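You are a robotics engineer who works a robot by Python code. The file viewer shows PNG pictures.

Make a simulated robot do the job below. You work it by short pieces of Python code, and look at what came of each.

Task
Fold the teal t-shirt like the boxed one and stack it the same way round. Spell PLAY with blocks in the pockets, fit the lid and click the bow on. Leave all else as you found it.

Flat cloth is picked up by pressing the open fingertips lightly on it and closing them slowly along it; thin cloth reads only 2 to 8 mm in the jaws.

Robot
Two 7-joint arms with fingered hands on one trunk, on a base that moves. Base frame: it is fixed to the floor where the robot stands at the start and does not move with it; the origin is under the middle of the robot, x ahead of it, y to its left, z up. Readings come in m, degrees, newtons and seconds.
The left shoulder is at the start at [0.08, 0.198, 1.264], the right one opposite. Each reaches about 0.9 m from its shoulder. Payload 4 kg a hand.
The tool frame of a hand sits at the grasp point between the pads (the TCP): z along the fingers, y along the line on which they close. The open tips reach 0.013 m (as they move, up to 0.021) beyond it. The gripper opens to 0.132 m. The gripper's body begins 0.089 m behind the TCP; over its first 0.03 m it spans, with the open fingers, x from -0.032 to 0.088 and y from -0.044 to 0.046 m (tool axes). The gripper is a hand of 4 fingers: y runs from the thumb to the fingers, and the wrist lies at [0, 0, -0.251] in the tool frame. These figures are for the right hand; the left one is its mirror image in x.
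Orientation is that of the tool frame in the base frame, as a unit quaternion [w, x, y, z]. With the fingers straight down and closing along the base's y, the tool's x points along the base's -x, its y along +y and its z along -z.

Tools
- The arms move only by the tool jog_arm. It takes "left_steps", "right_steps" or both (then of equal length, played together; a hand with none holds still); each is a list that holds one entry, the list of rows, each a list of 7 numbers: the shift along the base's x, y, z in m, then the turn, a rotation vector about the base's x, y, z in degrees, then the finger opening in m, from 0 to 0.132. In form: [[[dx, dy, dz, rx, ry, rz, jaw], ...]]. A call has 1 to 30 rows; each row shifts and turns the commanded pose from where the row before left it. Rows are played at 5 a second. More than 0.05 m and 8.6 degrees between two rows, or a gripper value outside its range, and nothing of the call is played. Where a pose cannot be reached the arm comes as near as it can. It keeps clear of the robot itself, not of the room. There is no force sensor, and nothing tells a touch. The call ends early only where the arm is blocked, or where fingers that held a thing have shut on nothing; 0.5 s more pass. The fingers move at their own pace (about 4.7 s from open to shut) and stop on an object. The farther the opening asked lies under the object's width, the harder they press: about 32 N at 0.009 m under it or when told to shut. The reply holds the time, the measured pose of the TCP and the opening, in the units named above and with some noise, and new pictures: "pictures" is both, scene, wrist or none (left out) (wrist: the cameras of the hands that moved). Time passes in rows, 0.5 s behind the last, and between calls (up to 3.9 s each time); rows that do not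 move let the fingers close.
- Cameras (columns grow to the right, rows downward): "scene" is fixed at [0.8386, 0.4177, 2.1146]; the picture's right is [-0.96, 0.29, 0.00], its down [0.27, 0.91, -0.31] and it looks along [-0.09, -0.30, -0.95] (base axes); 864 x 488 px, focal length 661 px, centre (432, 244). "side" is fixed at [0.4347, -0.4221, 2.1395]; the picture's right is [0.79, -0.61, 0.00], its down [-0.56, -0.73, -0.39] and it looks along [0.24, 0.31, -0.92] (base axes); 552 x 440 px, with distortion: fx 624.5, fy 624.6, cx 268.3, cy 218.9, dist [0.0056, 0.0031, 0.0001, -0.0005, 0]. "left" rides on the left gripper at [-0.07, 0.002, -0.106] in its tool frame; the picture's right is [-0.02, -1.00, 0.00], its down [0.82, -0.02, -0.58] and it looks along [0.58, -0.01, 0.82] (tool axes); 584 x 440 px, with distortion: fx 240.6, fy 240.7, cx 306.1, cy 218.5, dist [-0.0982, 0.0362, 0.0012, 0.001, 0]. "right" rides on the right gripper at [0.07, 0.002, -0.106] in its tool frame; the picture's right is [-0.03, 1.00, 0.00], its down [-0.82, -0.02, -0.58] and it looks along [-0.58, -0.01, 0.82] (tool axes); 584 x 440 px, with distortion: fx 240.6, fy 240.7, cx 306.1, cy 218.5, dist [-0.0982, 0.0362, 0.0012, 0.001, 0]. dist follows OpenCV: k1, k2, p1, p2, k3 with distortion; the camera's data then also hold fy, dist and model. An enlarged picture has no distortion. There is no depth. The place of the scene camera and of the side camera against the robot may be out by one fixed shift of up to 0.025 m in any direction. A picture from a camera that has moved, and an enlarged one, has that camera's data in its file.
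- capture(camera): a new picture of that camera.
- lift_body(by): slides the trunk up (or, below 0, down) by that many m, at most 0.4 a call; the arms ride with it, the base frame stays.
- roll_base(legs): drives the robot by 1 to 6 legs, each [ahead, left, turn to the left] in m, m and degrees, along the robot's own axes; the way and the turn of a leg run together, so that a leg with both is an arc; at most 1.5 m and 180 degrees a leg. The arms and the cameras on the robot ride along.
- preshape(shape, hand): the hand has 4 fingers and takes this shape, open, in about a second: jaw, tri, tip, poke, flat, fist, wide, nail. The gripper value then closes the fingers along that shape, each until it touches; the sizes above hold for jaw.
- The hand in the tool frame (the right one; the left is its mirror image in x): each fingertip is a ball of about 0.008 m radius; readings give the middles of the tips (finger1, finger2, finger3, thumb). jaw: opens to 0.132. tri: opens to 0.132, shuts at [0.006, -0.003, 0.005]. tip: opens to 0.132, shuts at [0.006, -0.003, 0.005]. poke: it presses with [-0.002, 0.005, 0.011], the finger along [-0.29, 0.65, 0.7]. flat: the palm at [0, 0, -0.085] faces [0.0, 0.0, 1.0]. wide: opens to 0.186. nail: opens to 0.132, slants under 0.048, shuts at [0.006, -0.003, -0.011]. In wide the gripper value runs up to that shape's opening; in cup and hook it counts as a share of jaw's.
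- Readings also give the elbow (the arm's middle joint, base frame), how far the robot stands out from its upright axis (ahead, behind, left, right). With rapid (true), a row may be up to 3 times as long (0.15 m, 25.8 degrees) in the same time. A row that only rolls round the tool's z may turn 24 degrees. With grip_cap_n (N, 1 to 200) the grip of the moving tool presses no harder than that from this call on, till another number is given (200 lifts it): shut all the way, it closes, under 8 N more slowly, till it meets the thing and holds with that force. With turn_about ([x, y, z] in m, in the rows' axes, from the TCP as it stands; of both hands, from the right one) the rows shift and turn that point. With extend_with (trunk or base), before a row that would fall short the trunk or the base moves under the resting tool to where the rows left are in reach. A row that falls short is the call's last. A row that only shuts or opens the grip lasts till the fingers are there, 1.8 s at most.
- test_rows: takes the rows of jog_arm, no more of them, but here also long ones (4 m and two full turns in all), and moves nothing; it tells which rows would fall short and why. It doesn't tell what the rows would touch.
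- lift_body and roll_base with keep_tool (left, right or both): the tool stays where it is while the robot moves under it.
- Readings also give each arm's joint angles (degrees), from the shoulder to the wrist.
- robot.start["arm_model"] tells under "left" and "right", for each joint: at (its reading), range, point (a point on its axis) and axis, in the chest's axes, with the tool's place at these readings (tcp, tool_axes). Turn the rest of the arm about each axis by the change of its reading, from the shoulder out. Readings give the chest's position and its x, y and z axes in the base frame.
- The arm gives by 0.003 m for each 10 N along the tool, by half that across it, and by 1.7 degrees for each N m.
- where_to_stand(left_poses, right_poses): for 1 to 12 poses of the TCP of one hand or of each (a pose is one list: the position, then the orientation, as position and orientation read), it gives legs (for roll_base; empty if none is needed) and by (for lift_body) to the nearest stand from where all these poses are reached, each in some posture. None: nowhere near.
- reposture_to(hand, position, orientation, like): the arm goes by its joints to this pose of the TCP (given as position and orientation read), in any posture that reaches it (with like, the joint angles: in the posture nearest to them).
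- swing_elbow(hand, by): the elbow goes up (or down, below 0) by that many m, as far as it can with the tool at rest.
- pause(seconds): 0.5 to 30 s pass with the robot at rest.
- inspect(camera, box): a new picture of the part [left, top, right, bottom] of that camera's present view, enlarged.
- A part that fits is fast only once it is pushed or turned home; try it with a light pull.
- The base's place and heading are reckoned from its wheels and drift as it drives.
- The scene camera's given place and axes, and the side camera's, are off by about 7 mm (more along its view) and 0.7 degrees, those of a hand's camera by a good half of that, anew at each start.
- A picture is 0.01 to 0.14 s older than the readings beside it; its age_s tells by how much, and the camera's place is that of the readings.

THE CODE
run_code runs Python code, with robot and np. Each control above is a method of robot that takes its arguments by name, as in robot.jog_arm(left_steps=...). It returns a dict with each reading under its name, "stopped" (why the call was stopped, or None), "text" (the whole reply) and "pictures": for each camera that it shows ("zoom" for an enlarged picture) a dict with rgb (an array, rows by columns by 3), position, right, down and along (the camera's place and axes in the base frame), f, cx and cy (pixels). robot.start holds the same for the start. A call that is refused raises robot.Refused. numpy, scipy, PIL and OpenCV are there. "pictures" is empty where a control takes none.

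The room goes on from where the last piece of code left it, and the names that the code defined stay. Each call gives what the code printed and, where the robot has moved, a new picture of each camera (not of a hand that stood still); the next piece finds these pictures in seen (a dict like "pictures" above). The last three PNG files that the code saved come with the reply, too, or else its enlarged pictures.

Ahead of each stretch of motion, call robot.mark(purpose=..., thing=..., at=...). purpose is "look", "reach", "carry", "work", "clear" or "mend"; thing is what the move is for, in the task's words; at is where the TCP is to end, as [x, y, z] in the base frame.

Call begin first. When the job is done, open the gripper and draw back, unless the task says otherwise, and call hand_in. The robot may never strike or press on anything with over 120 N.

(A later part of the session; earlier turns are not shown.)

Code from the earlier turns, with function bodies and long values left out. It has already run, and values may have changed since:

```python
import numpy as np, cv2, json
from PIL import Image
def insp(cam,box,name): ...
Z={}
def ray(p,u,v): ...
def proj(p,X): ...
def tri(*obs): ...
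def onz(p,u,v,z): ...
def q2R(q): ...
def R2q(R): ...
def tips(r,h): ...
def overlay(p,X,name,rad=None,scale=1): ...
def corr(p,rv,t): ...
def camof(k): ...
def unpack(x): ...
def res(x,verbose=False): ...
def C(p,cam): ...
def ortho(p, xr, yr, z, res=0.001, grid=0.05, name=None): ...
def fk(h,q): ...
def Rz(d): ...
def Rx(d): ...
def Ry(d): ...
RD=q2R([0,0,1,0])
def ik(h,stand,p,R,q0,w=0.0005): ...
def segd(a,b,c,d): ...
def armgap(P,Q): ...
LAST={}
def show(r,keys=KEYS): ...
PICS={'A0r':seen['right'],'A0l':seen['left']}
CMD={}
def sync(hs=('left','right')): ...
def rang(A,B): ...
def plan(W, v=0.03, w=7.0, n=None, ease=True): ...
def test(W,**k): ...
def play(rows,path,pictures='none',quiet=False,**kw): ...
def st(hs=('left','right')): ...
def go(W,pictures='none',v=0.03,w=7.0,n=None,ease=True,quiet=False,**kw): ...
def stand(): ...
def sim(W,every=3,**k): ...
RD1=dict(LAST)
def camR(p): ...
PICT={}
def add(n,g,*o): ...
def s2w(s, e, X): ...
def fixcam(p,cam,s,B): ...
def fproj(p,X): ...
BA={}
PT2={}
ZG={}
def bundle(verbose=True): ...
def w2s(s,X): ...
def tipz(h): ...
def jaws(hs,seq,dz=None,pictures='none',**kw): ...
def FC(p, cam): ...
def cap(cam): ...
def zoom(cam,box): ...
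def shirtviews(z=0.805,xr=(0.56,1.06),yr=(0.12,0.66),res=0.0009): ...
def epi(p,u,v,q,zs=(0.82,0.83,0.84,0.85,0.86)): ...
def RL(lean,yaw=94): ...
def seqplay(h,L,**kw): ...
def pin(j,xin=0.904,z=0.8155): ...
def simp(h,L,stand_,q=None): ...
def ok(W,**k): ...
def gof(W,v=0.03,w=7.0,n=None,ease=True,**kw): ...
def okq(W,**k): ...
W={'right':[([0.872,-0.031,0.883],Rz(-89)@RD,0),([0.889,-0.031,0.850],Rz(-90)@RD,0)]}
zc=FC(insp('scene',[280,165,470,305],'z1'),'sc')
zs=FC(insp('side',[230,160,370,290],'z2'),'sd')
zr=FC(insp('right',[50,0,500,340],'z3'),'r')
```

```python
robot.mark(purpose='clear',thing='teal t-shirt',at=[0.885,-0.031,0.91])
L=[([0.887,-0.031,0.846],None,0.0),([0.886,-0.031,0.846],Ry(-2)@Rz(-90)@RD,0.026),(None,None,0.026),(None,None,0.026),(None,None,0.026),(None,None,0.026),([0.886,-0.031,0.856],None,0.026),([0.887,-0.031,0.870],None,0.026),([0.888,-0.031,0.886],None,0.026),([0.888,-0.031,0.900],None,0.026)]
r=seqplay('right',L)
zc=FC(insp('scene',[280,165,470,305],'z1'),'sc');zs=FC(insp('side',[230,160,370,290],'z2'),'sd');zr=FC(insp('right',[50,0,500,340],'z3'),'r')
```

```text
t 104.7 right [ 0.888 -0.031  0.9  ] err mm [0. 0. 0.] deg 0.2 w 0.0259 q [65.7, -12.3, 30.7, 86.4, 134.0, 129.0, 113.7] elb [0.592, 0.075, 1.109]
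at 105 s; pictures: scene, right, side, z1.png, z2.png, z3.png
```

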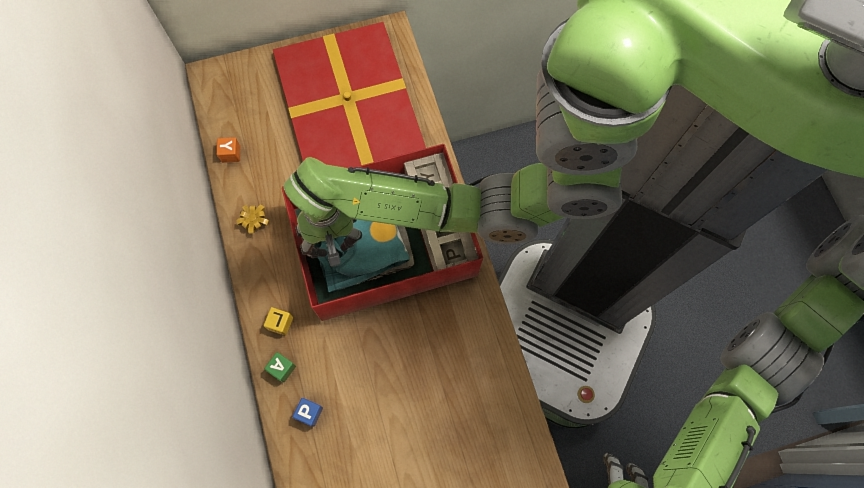

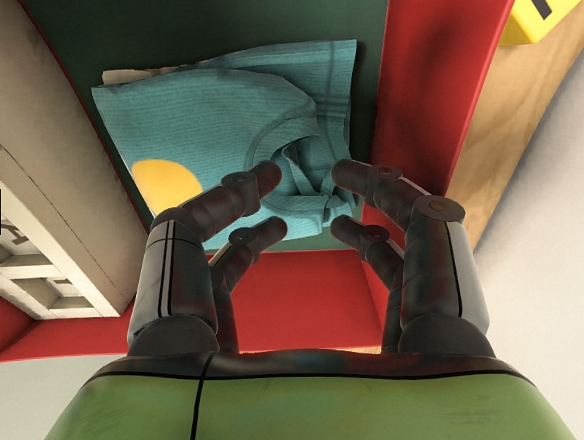

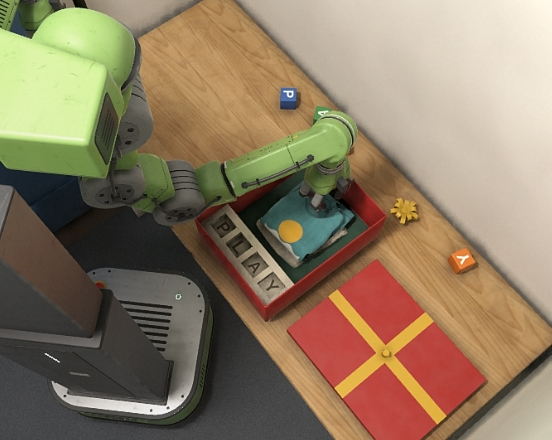

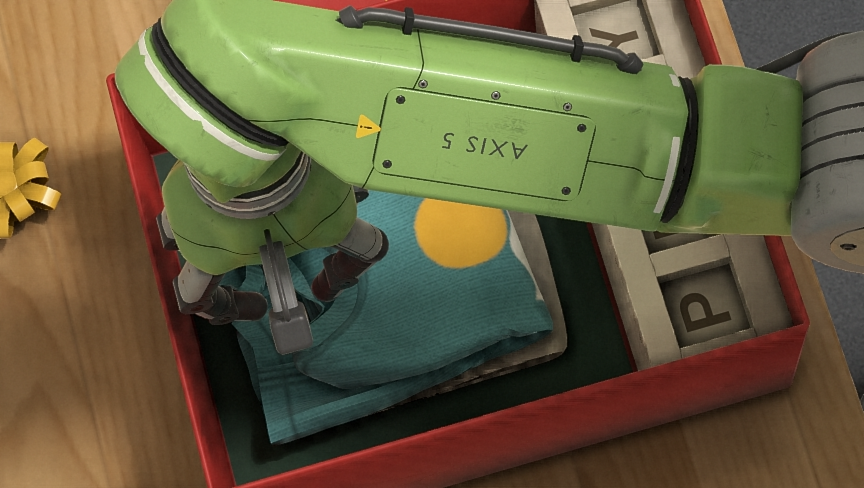

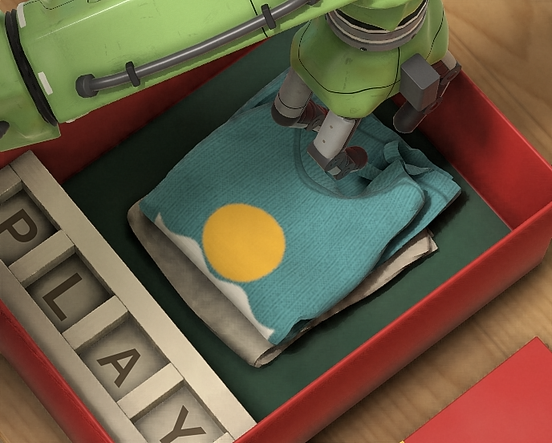

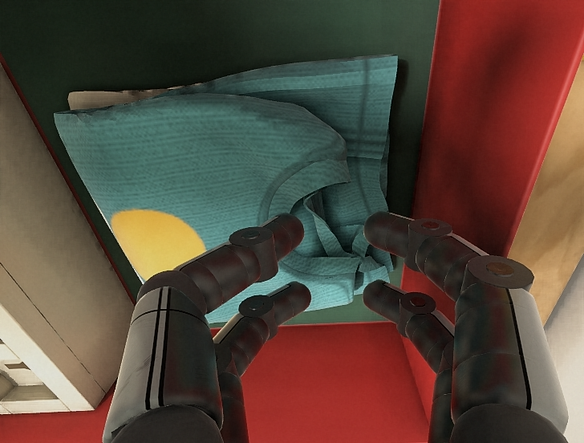

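```python
def boxviews(z=0.833,name='o'):
    xr,yr=(0.70,0.96),(-0.16,0.10)
    a=ortho(FC(zoom('scene',[280,165,470,305]),'sc'),xr,yr,z,0.00045,0.02);b=ortho(FC(zoom('side',[230,160,370,290]),'sd'),xr,yr,z,0.00045,0.02)
    c=ortho(FC(zoom('right',[50,0,500,340]),'r'),xr,yr,z,0.00045,0.02);d=ortho(FC(Z['box_sc'],'sc'),xr,yr,0.818,0.00045,0.02)
    Image.fromarray(np.vstack([np.hstack([a,b]),np.hstack([c,d])])).save(name+'.png')
zr2=FC(insp('right',[220,30,380,250],'z2'),'r')
boxviews()
print('fold L',tri((zr,54,115),(zs,141,203),(zc,552,330)))
print('hem L',tri((zr,397,56),(zc,272,444)))
print('hem R',tri((zr,393,283),(zs,461,183)))
print('collar L',tri((zr,349,182),(zc,298,352)))
print('collar R',tri((zr,361,260),(zs,404,168)))
```

```text
fold L (array([0.7517, 0.03  , 0.8417]), [0.0008, 0.001, 0.0002])
hem L (array([0.92  , 0.0494, 0.8433]), [0.0004, 0.0004])
hem R (array([ 0.9334, -0.0886,  0.8302]), [0.0001, 0.0001])
collar L (array([ 0.8979, -0.0148,  0.8036]), [0.0045, 0.0045])
collar R (array([ 0.9063, -0.0598,  0.8419]), [0.0001, 0.0001])
at 105 s; pictures: z2.png, o.png
```

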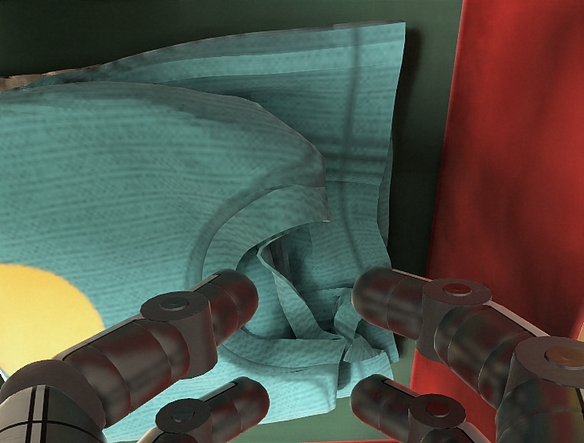

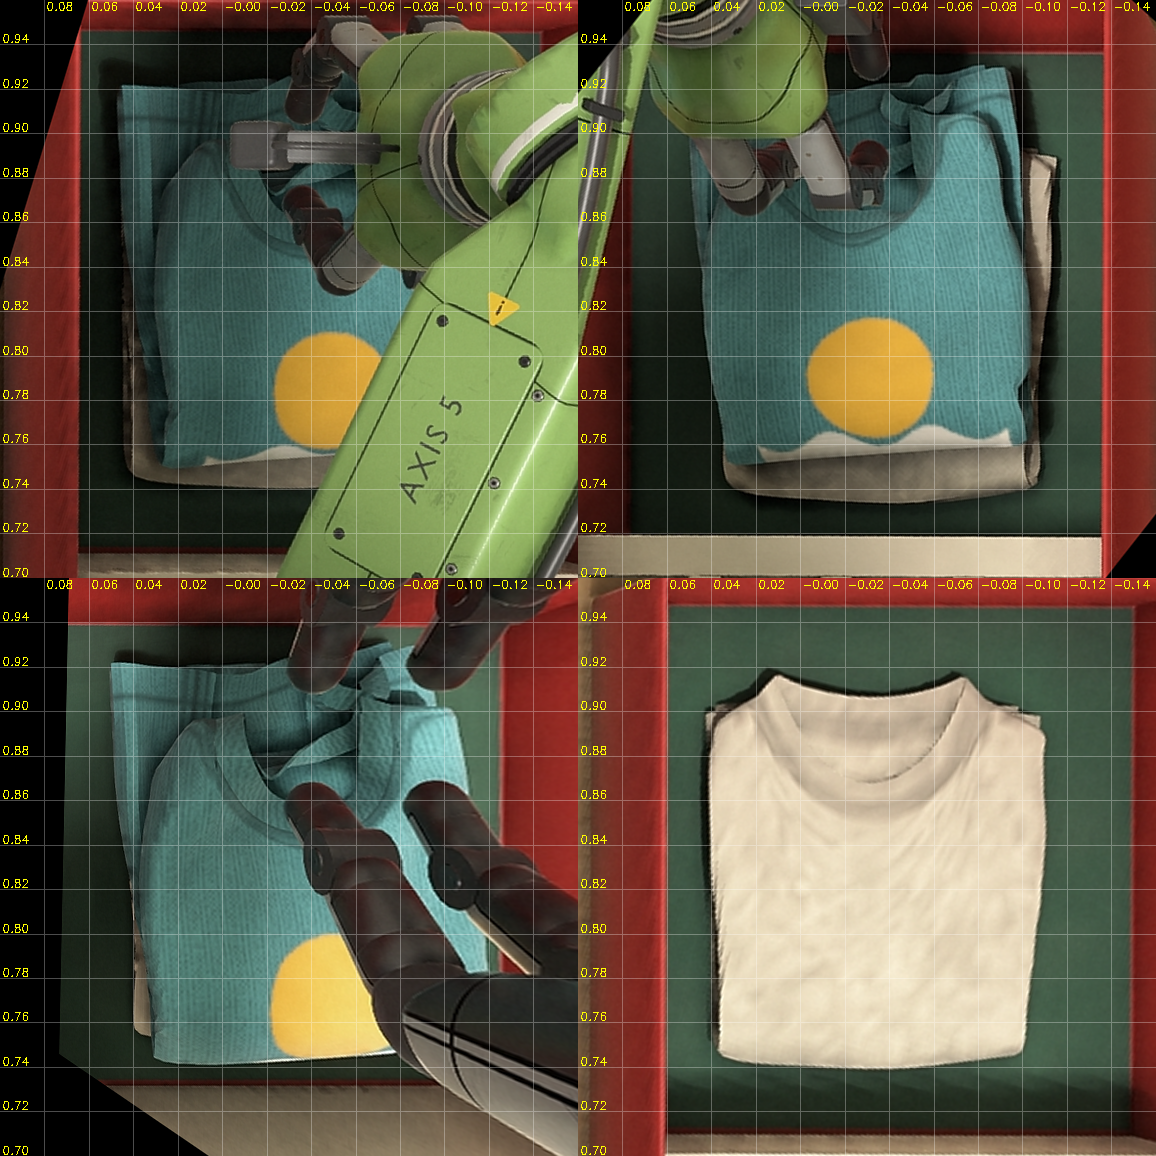

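```python
PICS['box_r1']=zr
robot.mark(purpose='mend',thing='teal t-shirt',at=[0.887,-0.032,0.845])
RS=Ry(8)@RD
r=gof({'right':[([0.868,-0.032,0.903],Rz(-55)@RD,0.04),([0.863,-0.032,0.885],RS,0.058)]})
zr=FC(insp('right',[160,0,460,280],'z1'),'r');zs=FC(insp('side',[240,170,370,280],'z2'),'sd');zc=FC(insp('scene',[290,190,440,300],'z3'),'sc')
```

```text
t 109.2 right [ 0.8625 -0.0314  0.8852] err mm [-0.5  0.6  0.2] deg 0.4 w 0.0577 q [65.0, -15.5, 43.6, 70.1, 127.8, 133.7, 20.8] elb [0.606, 0.07, 1.128]
at 109 s; pictures: scene, right, side, z1.png, z2.png, z3.png
```

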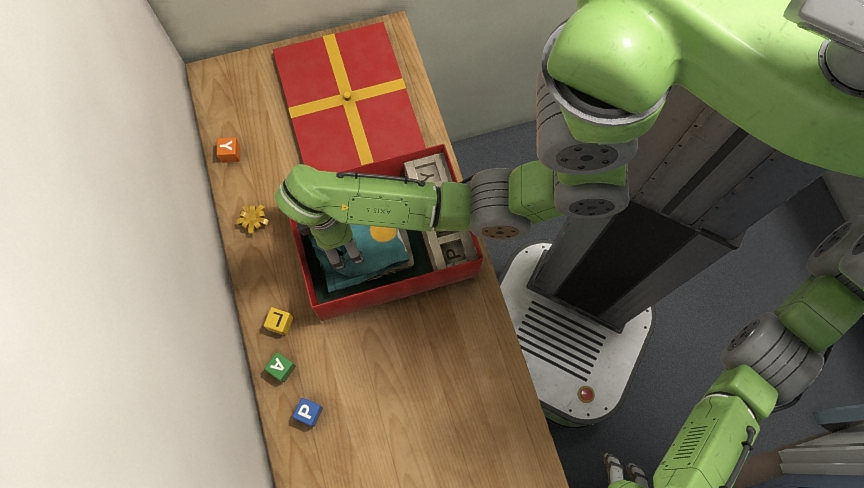

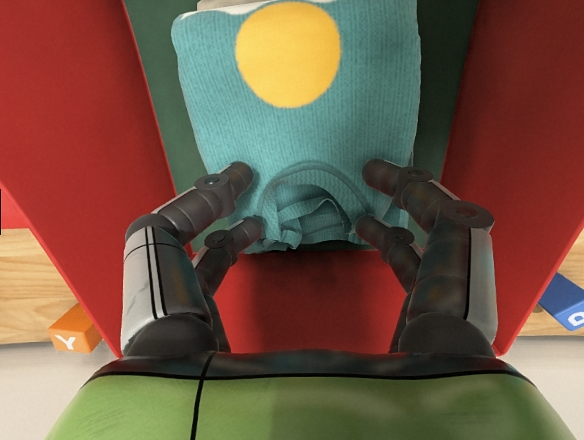

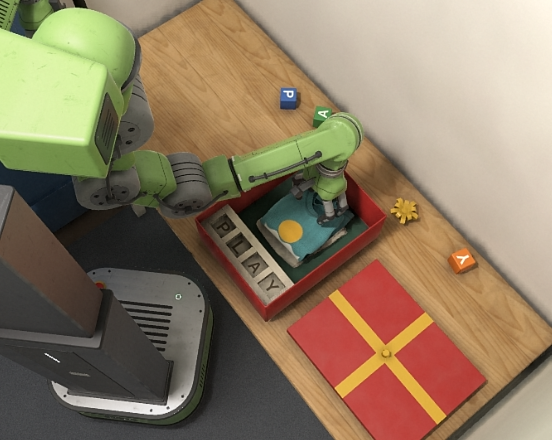

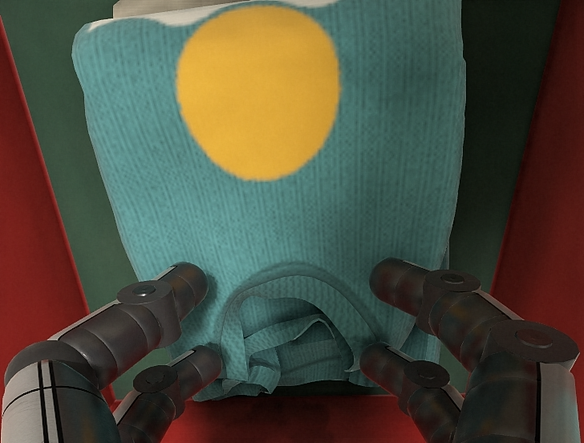

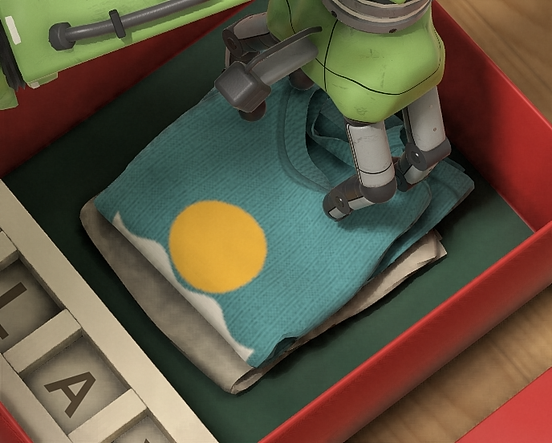

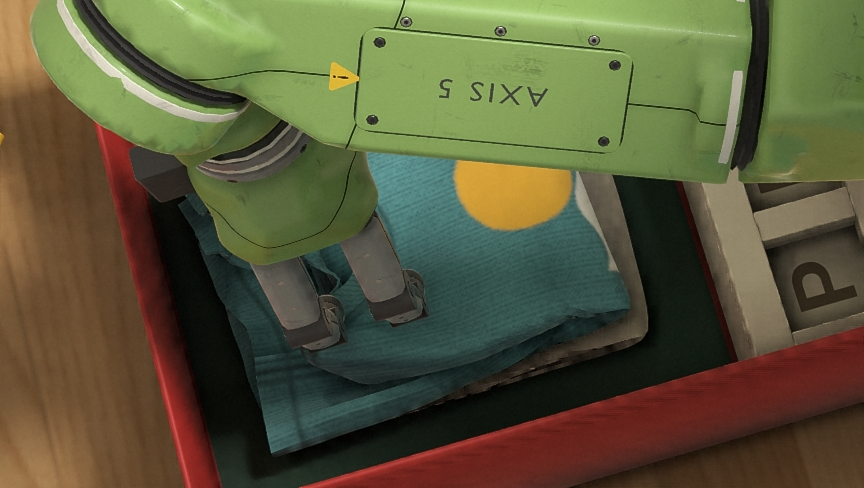

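```python
q=PICS['box_r1']
print('neck bottom',tri((zr,283,297),(zs,313,160),(q,272,228)))
print('sun top',tri((zr,257,181),(zs,256,215)))
print('collar L tip',tri((zr,355,372),(q,349,182)))
print('collar R tip',tri((zr,247,383),(q,361,260)))
print('back rib',tri((zr,321,319),(q,304,197)))
print(tips(LAST,'right'))
```

```text
neck bottom (array([ 0.8563, -0.031 ,  0.8576]), [0.0031, 0.0025, 0.0054])
sun top (array([ 0.8109, -0.0408,  0.864 ]), [0.0008, 0.0008])
collar L tip (array([ 0.8958, -0.0009,  0.8616]), [0.0007, 0.0007])
collar R tip (array([ 0.9051, -0.0534,  0.8532]), [0.0004, 0.0004])
back rib (array([ 0.8726, -0.0146,  0.8468]), [0.0016, 0.0016])
[[ 0.844   0.0054  0.8828]
 [ 0.8806  0.0053  0.8776]
 [ 0.8791 -0.0671  0.8775]
 [ 0.8436 -0.0683  0.8832]]
at 109 s; pictures: none, as the robot has not moved
```

```python
L=[([0.863,-0.031,0.872],None,0.058),([0.863,-0.031,0.860],None,0.058),([0.864,-0.031,0.855],None,0.058),([0.868,-0.031,0.854],None,0.062),([0.873,-0.031,0.853],None,0.067),([0.878,-0.031,0.852],None,0.072),([0.883,-0.031,0.851],None,0.077),([0.887,-0.031,0.850],None,0.082),(None,None,0.082),(None,None,0.082),([0.887,-0.031,0.865],None,0.082),([0.884,-0.031,0.89],Ry(6)@RD,0.082),([0.878,-0.031,0.915],Ry(3)@RD,0.082)]
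r=seqplay('right',L)
zr=FC(insp('right',[160,0,460,280],'z1'),'r');zs=FC(insp('side',[240,170,370,280],'z2'),'sd');zc=FC(insp('scene',[290,190,440,300],'z3'),'sc')
```

```text
t 112.3 right [ 0.8779 -0.0301  0.9156] err mm [-0.1  0.9  0.6] deg 0.4 w 0.0801 q [65.2, -17.9, 46.8, 74.0, 129.3, 134.0, 20.8] elb [0.601, 0.072, 1.134]
at 112 s; pictures: scene, right, side, z1.png, z2.png, z3.png
```

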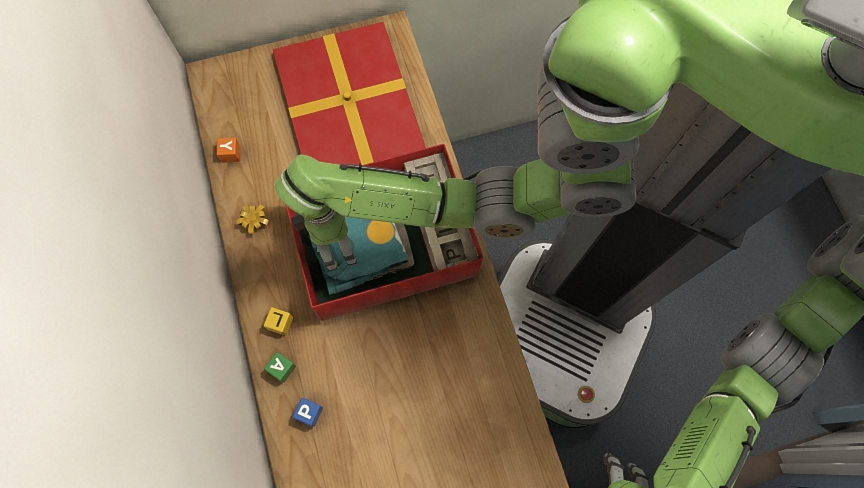

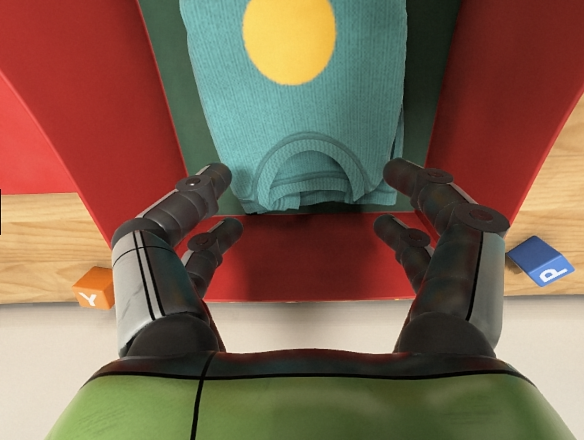

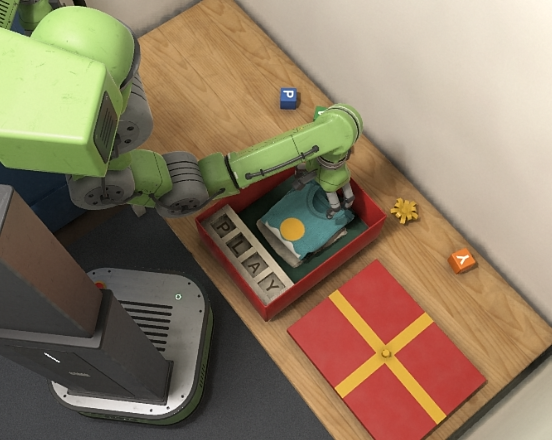

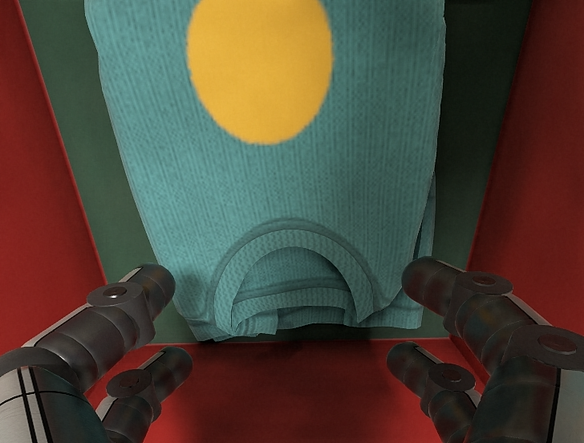

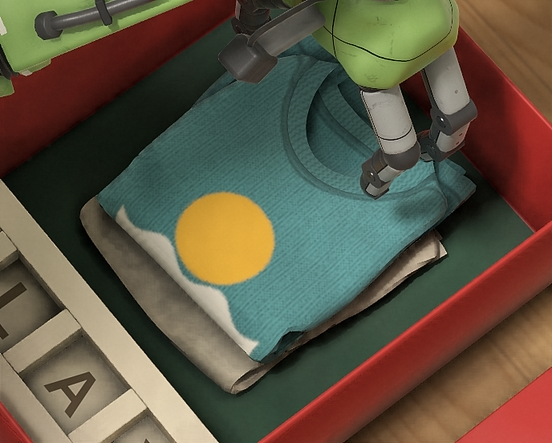

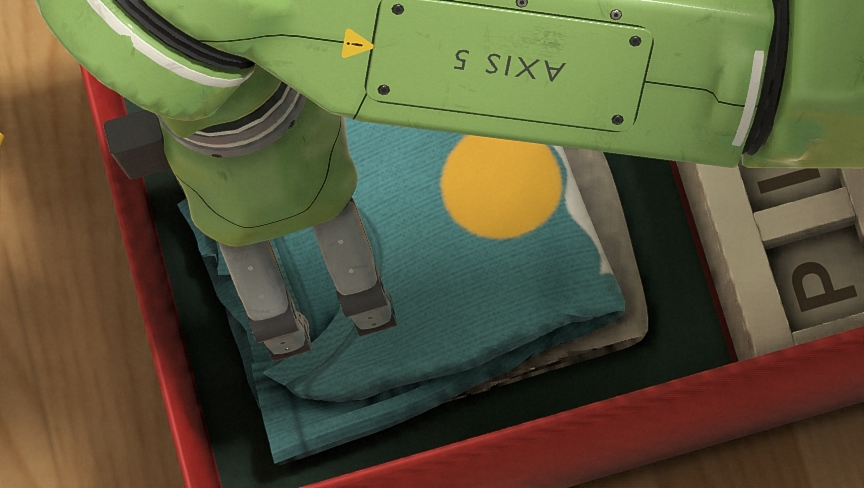

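```python
def W0(k): return fixcam(*PICT[k],BA)
ims=[]
for n,k1,k2 in(('P','bl_sc','bl_sd'),('L','bl_sc','bl_sd'),('A','bl_sc','bl_sd'),('Y','bow_sc','bow_sd')):
    c=PT2[n];col=[]
    for k in(k1,k2): col.append(ortho(W0(k),(c[0]-0.04,c[0]+0.04),(c[1]-0.04,c[1]+0.04),ZG['blk'],0.00025,0.02)[:320,:320])
    ims.append(np.vstack(col));print(n,c)
Image.fromarray(np.hstack(ims)).save('z1.png')
a=ortho(W0('rack_sc'),(0.61,0.73),(-0.17,0.11),0.887,0.00025,0.02);b=ortho(W0('rack_sd'),(0.61,0.73),(-0.17,0.11),0.887,0.00025,0.02)
Image.fromarray(np.vstack([a,b])).save('z2.png')
print(tri((W0('rack_sc'),281,83),(W0('rack_sd'),433,294)))
print(tri((W0('rack_sc'),399,350),(W0('rack_sd'),236,102)), tri((W0('rack_sc'),344,177),(W0('rack_sd'),362,249)))
```

```text
P [1.0116 0.2648 0.8383]
L [1.0275 0.0804 0.8385]
A [1.0432 0.1678 0.8387]
Y [ 1.0497 -0.313   0.8382]
(array([ 0.7055, -0.1439,  0.894 ]), [0.002, 0.002])
(array([0.686 , 0.0359, 0.8849]), [0.0006, 0.0006]) (array([ 0.6884, -0.0861,  0.8708]), [0.0037, 0.0037])
at 112 s; pictures: z1.png, z2.png
```

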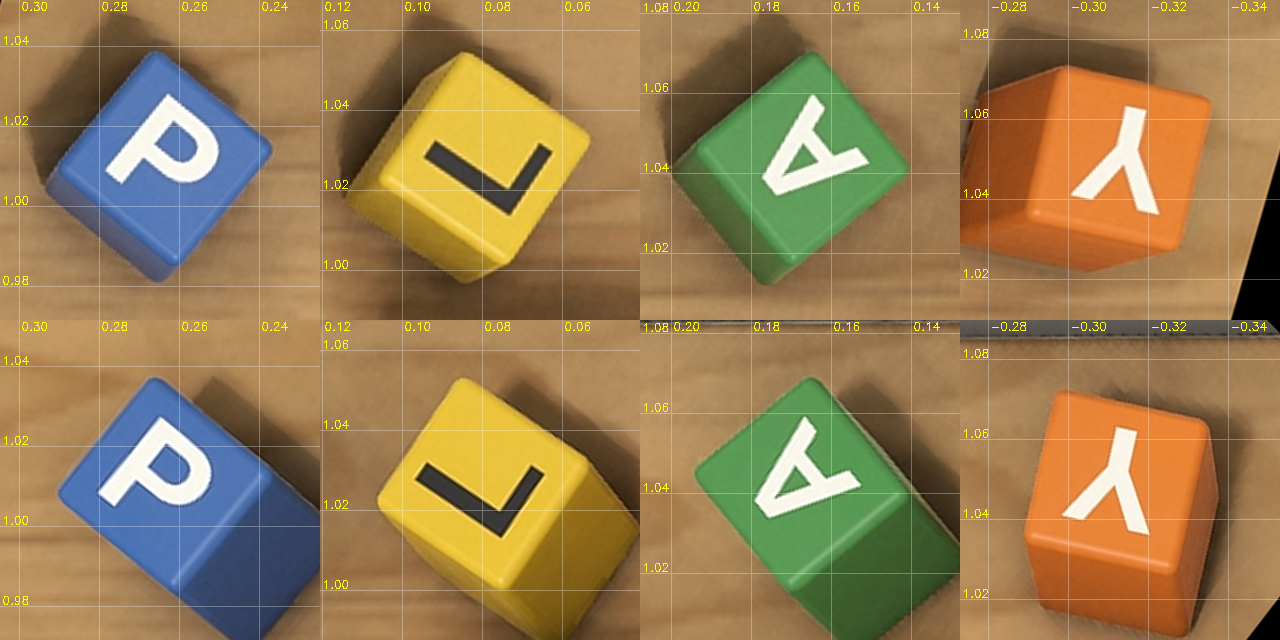

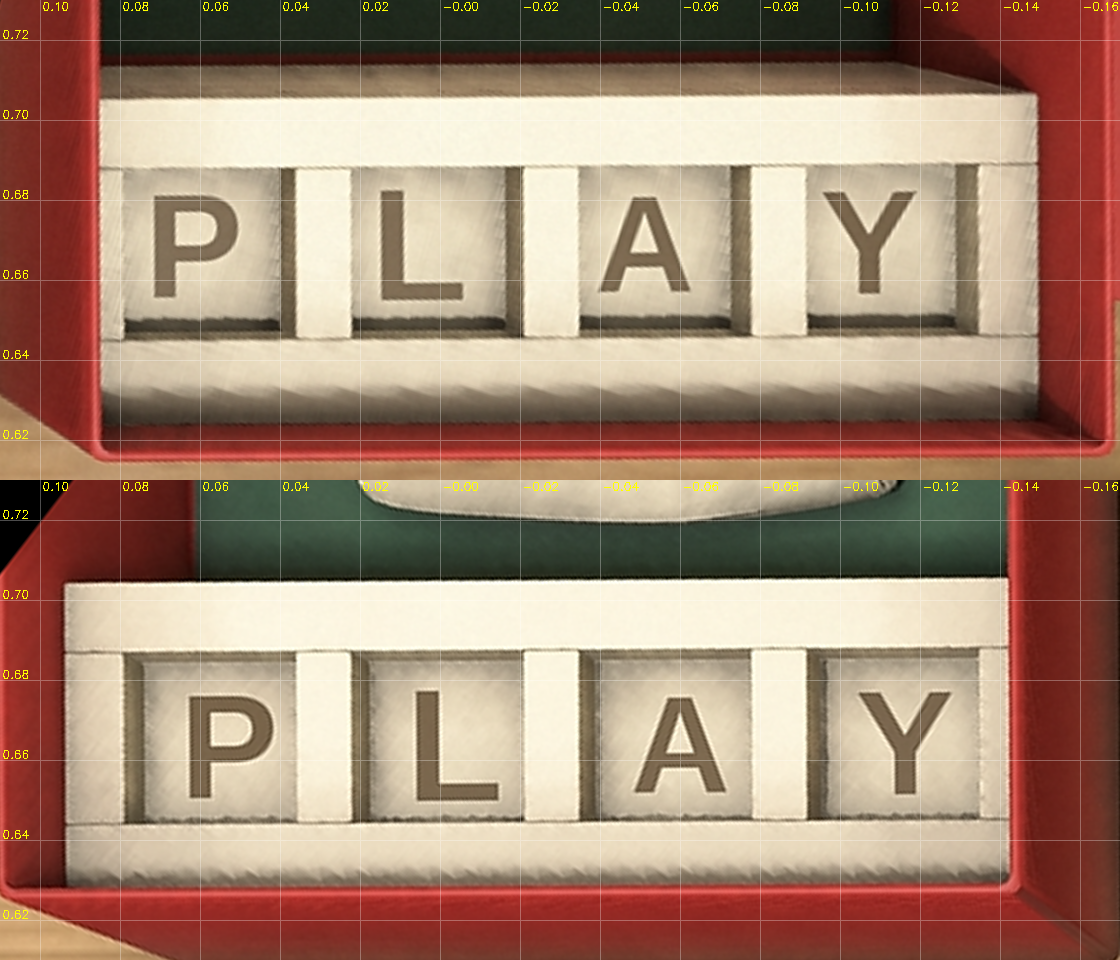

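```python
def toolray(p,cam,u,v,Rt,pt):
    o,d=ray(fixcam(p,cam,None,BA),u,v);return Rt.T@(o-pt),Rt.T@d
def atx(o,d,x): return o+d*(x-o[0])/d[0]
Rt=q2R(RD1['right_orientation']);pt=np.array(RD1['right_position'])
for hw in(0.008,0.010,0.012):
    print(hw,[atx(*toolray(Z['A1r'],'r',u,v,Rt,pt),x+hw).round(4).tolist() for u,v,x in((499,222,0.018),(463,394,-0.018),(39,243,0.018),(52,402,-0.018))],atx(*toolray(PICS['A1r'],'r',447,208,Rt,pt),0.018+hw+0.002))
# disc radius
o,d=toolray(Z['A1r'],'r',450,224,Rt,pt);o2,d2=toolray(Z['A1r'],'r',549,229,Rt,pt);print(np.linalg.norm(atx(o,d,0.027)-atx(o2,d2,0.027))/2)
o,d=toolray(PICS['A1r'],'r',421,206,Rt,pt);o2,d2=toolray(PICS['A1r'],'r',473,212,Rt,pt);print(np.linalg.norm(atx(o,d,0.029)-atx(o2,d2,0.029))/2)
# has the box moved?
zc=fixcam(zoom('scene',[270,130,500,330]),'sc',None,BA)
overlay(zc,[PT2[n] for n in('bFL','bFR','bNL','bNR')],'z1',scale=1);0
```

```text
0.008 [[0.026, 0.0416, -0.0094], [-0.01, 0.0409, -0.0107], [0.026, -0.0352, -0.0133], [-0.01, -0.0409, -0.0105]] [ 0.028   0.0489 -0.0449]
0.01 [[0.028, 0.0399, -0.0139], [-0.008, 0.04, -0.0132], [0.028, -0.0336, -0.0175], [-0.008, -0.0399, -0.013]] [ 0.03    0.0468 -0.0479]
0.012 [[0.03, 0.0381, -0.0183], [-0.006, 0.039, -0.0156], [0.03, -0.0321, -0.0218], [-0.006, -0.0389, -0.0155]] [ 0.032   0.0446 -0.0509]
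0.007709269951143222
0.008406506209478281
at 112 s; pictures: z1.png
```

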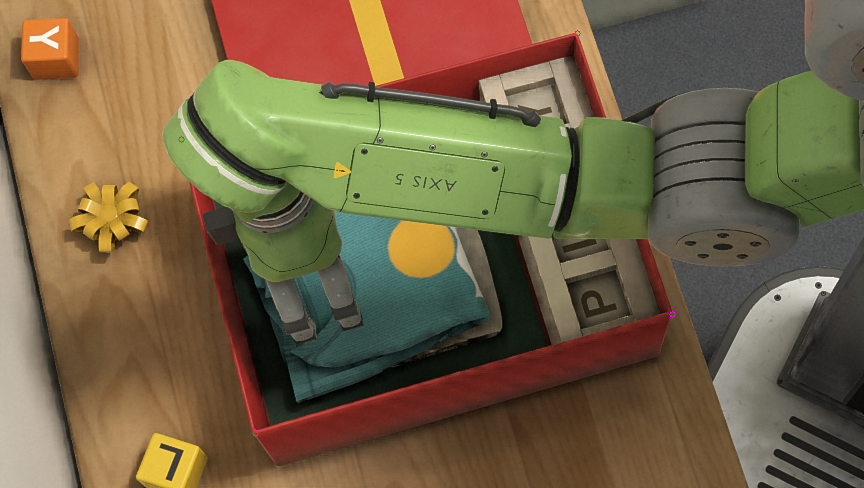

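```python
UP={'P':-38,'L':56,'A':130,'Y':168}
POCK={'P':0.0575,'L':0.0005,'A':-0.0565,'Y':-0.1135}
GR={'P':('left',6,-15,270),'L':('left',6,15,90),'A':('left',12,8,90),'Y':('right',14,0,-90)}
def Rblk(n,up):
    h,al,be,yaw=GR[n];return Rz(up)@Ry(al)@Rx(-be)@Rz(yaw)@RD
for s in[(0.38,-0.03,0,1.36),(0.40,-0.03,0,1.36),(0.40,-0.03,0,1.39),(0.42,-0.03,0,1.42)]:
    print(s)
    for n in 'PLAY':
        h=GR[n][0];c=PT2[n]
        q=np.array([0,20,40,30,140,110,{'P':90,'L':10,'A':90,'Y':-20}[n]*1.])
        print(n);simp(h,[([c[0],c[1],0.833],Rblk(n,UP[n])),([0.85,(c[1]+POCK[n])/2,0.98],Rblk(n,UP[n]/2)),([0.667,POCK[n],0.96],Rblk(n,0)),([0.667,POCK[n],0.915],Rblk(n,0))],s,q)
# far wall
zc=fixcam(insp('scene',[170,30,290,130],'z1'),'sc',None,BA)
```

```text
(0.38, -0.03, 0, 1.36)
P
[1.012 0.265 0.833] [  3.  27.  27.  29. 136.  94. 112.] e0.000/0.0 elb [0.69 0.18 1.14] wr [0.99 0.2  1.07]
[0.85  0.161 0.98 ] [-11. -24.  88.  43. 108. 142. 110.] e0.000/0.0 elb [0.56 0.15 1.17] wr [0.85 0.09 1.22]
[0.667 0.058 0.96 ] [-37. -58.  94.  69.  97. 163. 139.] e0.002/0.6 elb [0.45 0.18 1.16] wr [ 0.69 -0.01  1.2 ]
[0.667 0.058 0.915] [-37. -50.  80.  72. 103. 157. 145.] e0.000/0.0 elb [0.45 0.18 1.13] wr [ 0.69 -0.01  1.16]
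L
[1.027 0.08  0.833] [ -3.  41. -11.  61. 163.  97.  30.] e0.000/0.1 elb [0.68 0.15 1.11] wr [0.99 0.14 1.07]
[0.85 0.04 0.98] [ -9. -14.  58.  75. 134. 152. -18.] e0.000/0.0 elb [0.56 0.15 1.1 ] wr [0.84 0.11 1.22]
[0.667 0.    0.96 ] [-24. -46.  65.  98. 133. 154. -33.] e0.000/0.0 elb [0.43 0.18 1.1 ] wr [0.69 0.07 1.2 ]
[0.667 0.    0.915] [-24. -42.  54.  99. 142. 142. -25.] e0.000/0.0 elb [0.42 0.18 1.08] wr [0.69 0.07 1.16]
A
[1.043 0.168 0.833] [  2.  24.  29.  33. 160.  86. 103.] e0.000/0.0 elb [0.68 0.17 1.13] wr [0.98 0.19 1.08]
[0.85  0.056 0.98 ] [ -7. -28.  89.  48. 147. 131.  30.] e0.000/0.0 elb [0.54 0.16 1.16] wr [0.84 0.12 1.22]
[ 0.667 -0.056  0.96 ] [-36. -49.  94.  60. 139. 142. -14.] e0.000/0.0 elb [0.47 0.16 1.16] wr [ 0.72 -0.02  1.2 ]
[ 0.667 -0.056  0.915] [-36. -46.  85.  61. 145. 133.  -9.] e0.000/0.0 elb [0.47 0.16 1.14] wr [ 0.72 -0.02  1.16]
Y
[ 1.05  -0.313  0.833] [  8.  28.  26.  30. 155.  83. -20.] e0.000/0.0 elb [ 0.69 -0.26  1.14] wr [ 0.99 -0.3   1.08]
[ 0.85  -0.213  0.98 ] [-11. -21.  82.  49. 104. 150.  40.] e0.000/0.0 elb [ 0.56 -0.21  1.15] wr [ 0.86 -0.15  1.22]
[ 0.667 -0.114  0.96 ] [-23. -58.  94.  69. 113. 163. 132.] e0.001/0.4 elb [ 0.45 -0.23  1.16] wr [ 0.73 -0.11  1.2 ]
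[ 0.667 -0.114  0.915] [-23. -50.  80.  73. 119. 156. 138.] e0.000/0.0 elb [ 0.45 -0.23  1.13] wr [ 0.73 -0.11  1.16]
(0.4, -0.03, 0, 1.36)
P
[1.012 0.265 0.833] [  3.  19.  33.  34. 135.  97. 110.] e0.000/0.0 elb [0.69 0.18 1.13] wr [0.99 0.2  1.07]
[0.85  0.161 0.98 ] [-11. -30.  90.  47. 107. 144. 109.] e0.000/0.0 elb [0.56 0.15 1.16] wr [0.85 0.09 1.22]
[0.667 0.058 0.96 ] [-39. -63.  94.  73.  98. 163. 142.] e0.002/0.6 elb [0.45 0.19 1.16] wr [ 0.69 -0.01  1.2 ]
[0.667 0.058 0.915] [-39. -54.  80.  76. 104. 157. 148.] e0.000/0.0 elb [0.46 0.19 1.13] wr [ 0.69 -0.01  1.16]
L
[1.027 0.08  0.833] [ -3.  23.  18.  50. 163.  98.  29.] e0.000/0.0 elb [0.68 0.16 1.1 ] wr [0.99 0.14 1.07]
[0.85 0.04 0.98] [ -9. -25.  73.  68. 140. 143. -12.] e0.000/0.0 elb [0.55 0.16 1.12] wr [0.84 0.11 1.22]
[0.667 0.    0.96 ] [-25. -57.  73.  96. 141. 143. -24.] e0.000/0.0 elb [0.43 0.19 1.12] wr [0.69 0.07 1.2 ]
[0.667 0.    0.915] [-25. -53.  64.  96. 148. 133. -18.] e0.000/0.0 elb [0.42 0.2  1.1 ] wr [0.69 0.07 1.16]
A
[1.043 0.168 0.833] [  2.  17.  34.  38. 158.  89. 102.] e0.000/0.0 elb [0.68 0.17 1.12] wr [0.98 0.19 1.08]
[0.85  0.056 0.98 ] [ -8. -34.  90.  53. 146. 132.  30.] e0.000/0.0 elb [0.54 0.16 1.16] wr [0.84 0.12 1.22]
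[ 0.667 -0.056  0.96 ] [-38. -53.  94.  65. 140. 141. -11.] e0.000/0.0 elb [0.48 0.17 1.16] wr [ 0.72 -0.02  1.2 ]
[ 0.667 -0.056  0.915] [-38. -50.  86.  65. 146. 133.  -6.] e0.000/0.0 elb [0.48 0.17 1.14] wr [ 0.72 -0.02  1.16]
Y
[ 1.05  -0.313  0.833] [  8.  20.  32.  34. 154.  87. -21.] e0.000/0.0 elb [ 0.69 -0.26  1.13] wr [ 0.99 -0.3   1.08]
[ 0.85  -0.213  0.98 ] [-11. -26.  84.  53. 103. 151.  39.] e0.000/0.0 elb [ 0.56 -0.21  1.15] wr [ 0.86 -0.15  1.22]
[ 0.667 -0.114  0.96 ] [-25. -62.  94.  74. 113. 163. 134.] e0.000/0.1 elb [ 0.45 -0.24  1.16] wr [ 0.73 -0.11  1.2 ]
[ 0.667 -0.114  0.915] [-25. -54.  80.  77. 120. 155. 140.] e0.000/0.0 elb [ 0.45 -0.24  1.13] wr [ 0.73 -0.11  1.16]
(0.4, -0.03, 0, 1.39)
P
[1.012 0.265 0.833] [  3.  23.  27.  31. 137.  91. 114.] e0.000/0.0 elb [0.7  0.18 1.16] wr [0.99 0.2  1.07]
[0.85  0.161 0.98 ] [-11. -28.  83.  51. 110. 140. 113.] e0.000/0.0 elb [0.56 0.15 1.17] wr [0.85 0.09 1.22]
[0.667 0.058 0.96 ] [-39. -56.  84.  75. 100. 161. 144.] e0.000/0.0 elb [0.46 0.19 1.17] wr [ 0.69 -0.01  1.2 ]
[0.667 0.058 0.915] [-39. -48.  70.  79. 107. 153. 152.] e0.000/0.0 elb [0.46 0.19 1.14] wr [ 0.69 -0.01  1.16]
L
[1.027 0.08  0.833] [ -4.  37. -12.  64. 163.  95.  31.] e0.002/1.3 elb [0.68 0.15 1.12] wr [0.99 0.13 1.08]
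[0.85 0.04 0.98] [ -9. -13.  46.  86. 135. 150. -16.] e0.000/0.0 elb [0.56 0.15 1.11] wr [0.84 0.11 1.22]
[0.667 0.    0.96 ] [-25. -41.  48. 109. 136. 150. -28.] e0.000/0.0 elb [0.43 0.19 1.1 ] wr [0.69 0.07 1.2 ]
[0.667 0.    0.915] [-25. -38.  39. 108. 145. 137. -20.] e0.000/0.0 elb [0.42 0.19 1.09] wr [0.69 0.07 1.16]
A
[1.043 0.168 0.833] [  2.  20.  29.  35. 161.  83. 104.] e0.000/0.0 elb [0.68 0.17 1.15] wr [0.98 0.19 1.08]
[0.85  0.056 0.98 ] [ -8. -32.  83.  56. 148. 128.  32.] e0.000/0.0 elb [0.54 0.16 1.17] wr [0.84 0.12 1.22]
[ 0.667 -0.056  0.96 ] [-38. -54.  93.  61. 146. 132.  -6.] e0.000/0.0 elb [0.48 0.17 1.18] wr [ 0.72 -0.02  1.2 ]
[ 0.667 -0.056  0.915] [-38. -50.  86.  60. 151. 123.  -2.] e0.000/0.0 elb [0.48 0.17 1.17] wr [ 0.72 -0.02  1.16]
Y
[ 1.05  -0.313  0.833] [  8.  24.  26.  31. 156.  80. -19.] e0.000/0.0 elb [ 0.7  -0.26  1.16] wr [ 0.99 -0.3   1.08]
[ 0.85  -0.213  0.98 ] [-11. -24.  75.  58. 106. 147.  43.] e0.000/0.0 elb [ 0.56 -0.21  1.16] wr [ 0.86 -0.15  1.22]
[ 0.667 -0.114  0.96 ] [-25. -55.  81.  79. 113. 163. 134.] e0.000/0.0 elb [ 0.45 -0.24  1.16] wr [ 0.73 -0.11  1.2 ]
[ 0.667 -0.114  0.915] [-25. -47.  66.  83. 122. 154. 142.] e0.000/0.0 elb [ 0.45 -0.24  1.13] wr [ 0.73 -0.11  1.16]
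(0.42, -0.03, 0, 1.42)
P
[1.012 0.265 0.833] [  4.  20.  26.  32. 139.  87. 116.] e0.000/0.0 elb [0.7  0.18 1.17] wr [0.99 0.2  1.07]
[0.85  0.161 0.98 ] [-12. -31.  76.  59. 112. 137. 116.] e0.000/0.0 elb [0.55 0.16 1.18] wr [0.85 0.09 1.22]
[0.667 0.058 0.96 ] [-42. -54.  73.  82. 104. 157. 151.] e0.000/0.0 elb [0.47 0.2  1.17] wr [ 0.69 -0.01  1.2 ]
[0.667 0.058 0.915] [-42. -46.  60.  84. 113. 147. 160.] e0.000/0.0 elb [0.46 0.2  1.15] wr [ 0.69 -0.01  1.16]
L
[1.027 0.08  0.833] [ -5.  34. -12.  64. 163.  91.  33.] e0.004/2.7 elb [0.69 0.15 1.14] wr [0.99 0.13 1.08]
[0.85 0.04 0.98] [-10. -12.  33.  96. 138. 146. -14.] e0.000/0.0 elb [0.56 0.16 1.11] wr [0.84 0.11 1.22]
[0.667 0.    0.96 ] [-28. -36.  31. 118. 141. 143. -22.] e0.000/0.0 elb [0.43 0.2  1.11] wr [0.69 0.07 1.2 ]
[0.667 0.    0.915] [-28. -33.  24. 115. 150. 130. -14.] e0.000/0.0 elb [0.42 0.21 1.11] wr [0.69 0.07 1.16]
A
[1.043 0.168 0.833] [  2.  16.  28.  36. 163.  79. 105.] e0.000/0.0 elb [0.69 0.17 1.16] wr [0.98 0.19 1.08]
[0.85  0.056 0.98 ] [ -8. -35.  77.  63. 151. 124.  34.] e0.000/0.0 elb [0.54 0.16 1.18] wr [0.84 0.12 1.22]
[ 0.667 -0.056  0.96 ] [-41. -53.  84.  67. 149. 128.  -1.] e0.000/0.0 elb [0.49 0.18 1.19] wr [ 0.72 -0.02  1.2 ]
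[ 0.667 -0.056  0.915] [-41. -49.  77.  65. 154. 119.   2.] e0.000/0.0 elb [0.49 0.18 1.18] wr [ 0.72 -0.02  1.16]
Y
[ 1.05  -0.313  0.833] [  8.  20.  26.  32. 158.  76. -18.] e0.000/0.0 elb [ 0.7  -0.26  1.17] wr [ 0.99 -0.3   1.08]
[ 0.85  -0.213  0.98 ] [-12. -27.  68.  65. 109. 144.  46.] e0.000/0.0 elb [ 0.56 -0.21  1.17] wr [ 0.86 -0.15  1.22]
[ 0.667 -0.114  0.96 ] [-26. -49.  64.  90. 114. 163. 136.] e0.000/0.0 elb [ 0.46 -0.25  1.16] wr [ 0.73 -0.11  1.2 ]
[ 0.667 -0.114  0.915] [-26. -41.  50.  93. 124. 151. 146.] e0.000/0.0 elb [ 0.45 -0.25  1.13] wr [ 0.73 -0.11  1.16]
at 112 s; pictures: z1.png
```

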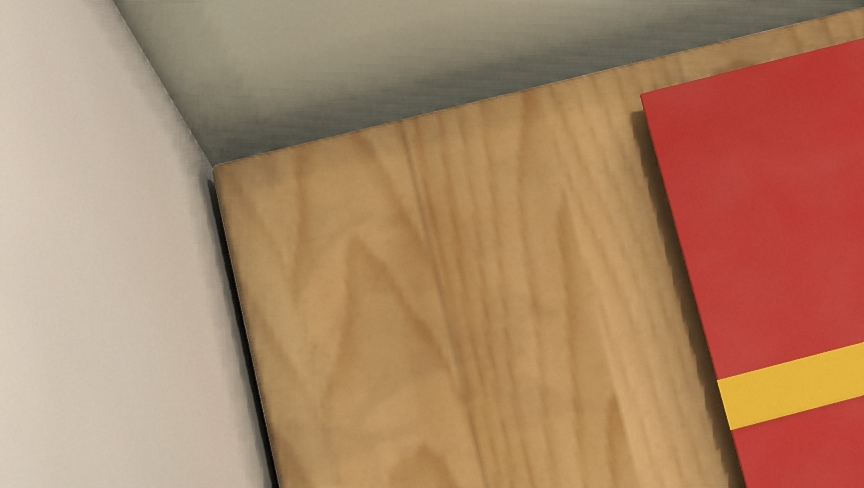

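```python
for u,v in((115,0),(205,160)):
    o,d=ray(zc,u,v);print('wall corner',o+d*(-0.595-o[1])/d[1])
GR={'P':('left',6,-14,270),'L':('left',6,9,90),'A':('left',14,-3,90),'Y':('right',15,0,-90)}
robot.mark(purpose='reach',thing='letter blocks',at=[1.04,-0.31,0.9])
r=gof({'right':[([0.876,-0.035,0.955],Rz(12)@RD,0.095),([0.885,-0.07,0.985],Rz(78)@RD,0.132)]})
r=robot.roll_base(legs=[[-0.0258,-0.2062,-45.4]],keep_tool='both');show(r);print(r['text'][-500:])
```

```text
wall corner [ 1.1151 -0.595   0.8854]
wall corner [ 1.1177 -0.595   0.7634]
t 115.4 right [ 0.8848 -0.07    0.9855] err mm [-0.2  0.   0.5] deg 0.4 w 0.1313 q [71.3, -25.0, 71.3, 61.0, 128.1, 137.3, -65.4] elb [0.612, 0.06, 1.182]
t 119.6 | Lposition [0.5969, 0.5515, 1.0602] | Lorientation [0.003, 0.941, -0.34, 0.002] | Lwidth 0.1319 | Rposition [0.8852, -0.0663, 0.9862] | Rorientation [0.001, -0.63, 0.777, -0.001] | Rwidth 0.1313 | Ljoint angles [32.2, -40.5, 89.1, 67.2, 113.0, 156.4, -70.3] | Rjoint angles [18.8, -31.2, 68.1, 73.0, 124.7, 141.8, -40.9] | robot x, y, heading [0.397, 0.069, 21.0] | chest position [0.3971, 0.0736, 1.4237] | stopped None
right_fingertips: [[0.0173, 0.075, 0.0047], [-0.0173, 0.0741, 0.0043], [-0.0176, -0.0744, 0.0048], [0.0179, -0.0735, 0.005]]
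right_joint angles: [18.8, -31.2, 68.1, 73.0, 124.7, 141.8, -40.9]
right_elbow: [0.585, -0.081, 1.168]
trunk travel left (down, up): [-0.833, 0.007]
robot x, y, heading: [0.397, 0.069, 21.0]
stands out: [0.49, 0.28, 0.46, 0.39]
chest position: [0.3971, 0.0736, 1.4237]
chest axes: [[0.9315, 0.3636, -0.001], [-0.3637, 0.9315, -0.0005], [0.0007, 0.0009, 1.0]]
cut short: leg 1
at 120 s; pictures: scene, right, left, side
```

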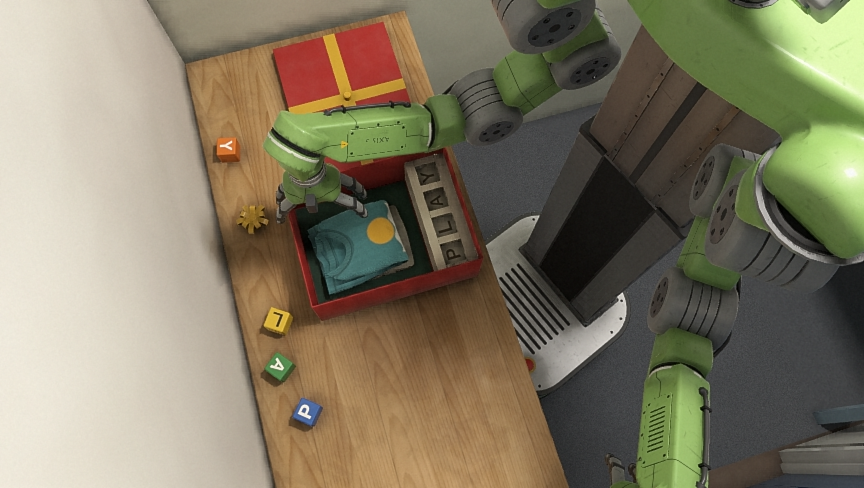

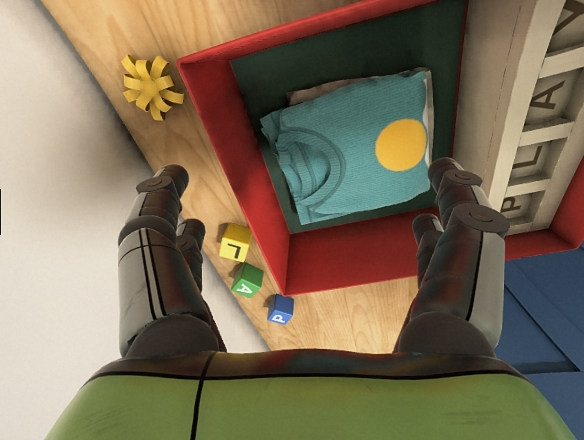

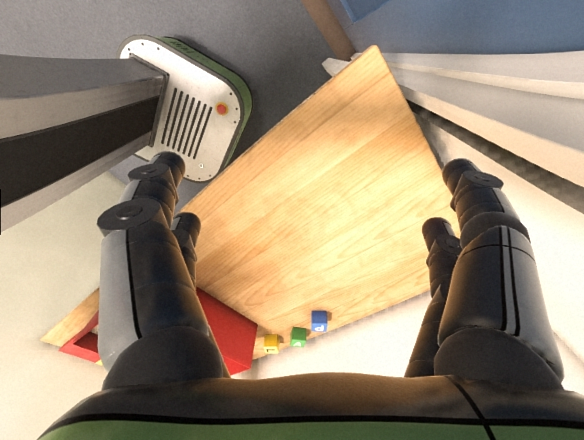

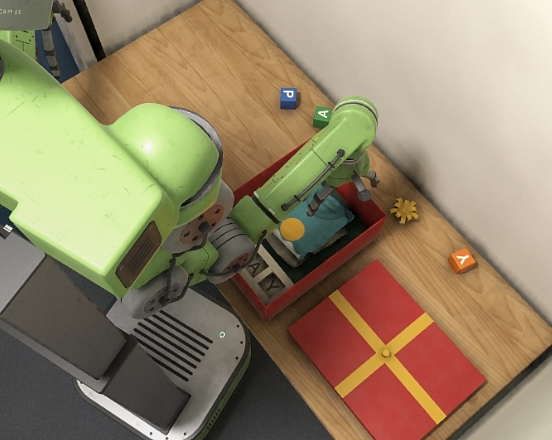

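```python
r=robot.roll_base(legs=[[-0.0133,-0.0884,-21.0]]);show(r)
r=robot.preshape(shape='tri',hand='left');show(r,['t','left_width','left_fingertips'])
r=robot.preshape(shape='tri',hand='right');show(r,['t','right_width','right_fingertips'])
sync();CMD['left'][2]=CMD['right'][2]=0.132
```

```text
t 122.4 | Lposition [0.7588, 0.3562, 1.0609] | Lorientation [0.002, 0.863, -0.505, 0.001] | Lwidth 0.1319 | Rposition [0.8052, -0.3239, 0.9858] | Rorientation [0.001, -0.477, 0.879, 0.0] | Rwidth 0.1313 | Ljoint angles [32.2, -39.2, 87.4, 68.9, 108.9, 160.8, -74.3] | Rjoint angles [18.8, -31.9, 69.9, 72.0, 124.7, 141.8, -40.9] | robot x, y, heading [0.399, -0.0179, 0.5] | chest position [0.4002, -0.0181, 1.4202] | stopped None
t 123.3 | Lwidth 0.1319 | Lfingertips [[-0.0177, 0.0741, 0.0054], [0.0185, 0.0736, 0.0044], [0.0182, -0.0733, 0.0049], [-0.0187, -0.0739, 0.0046]]
t 124.2 | Rwidth 0.1313 | Rfingertips [[0.0173, 0.075, 0.0047], [-0.0173, 0.0741, 0.0043], [-0.0176, -0.0744, 0.0048], [0.0179, -0.0735, 0.005]]
at 124 s; pictures: scene, right, left, side
```

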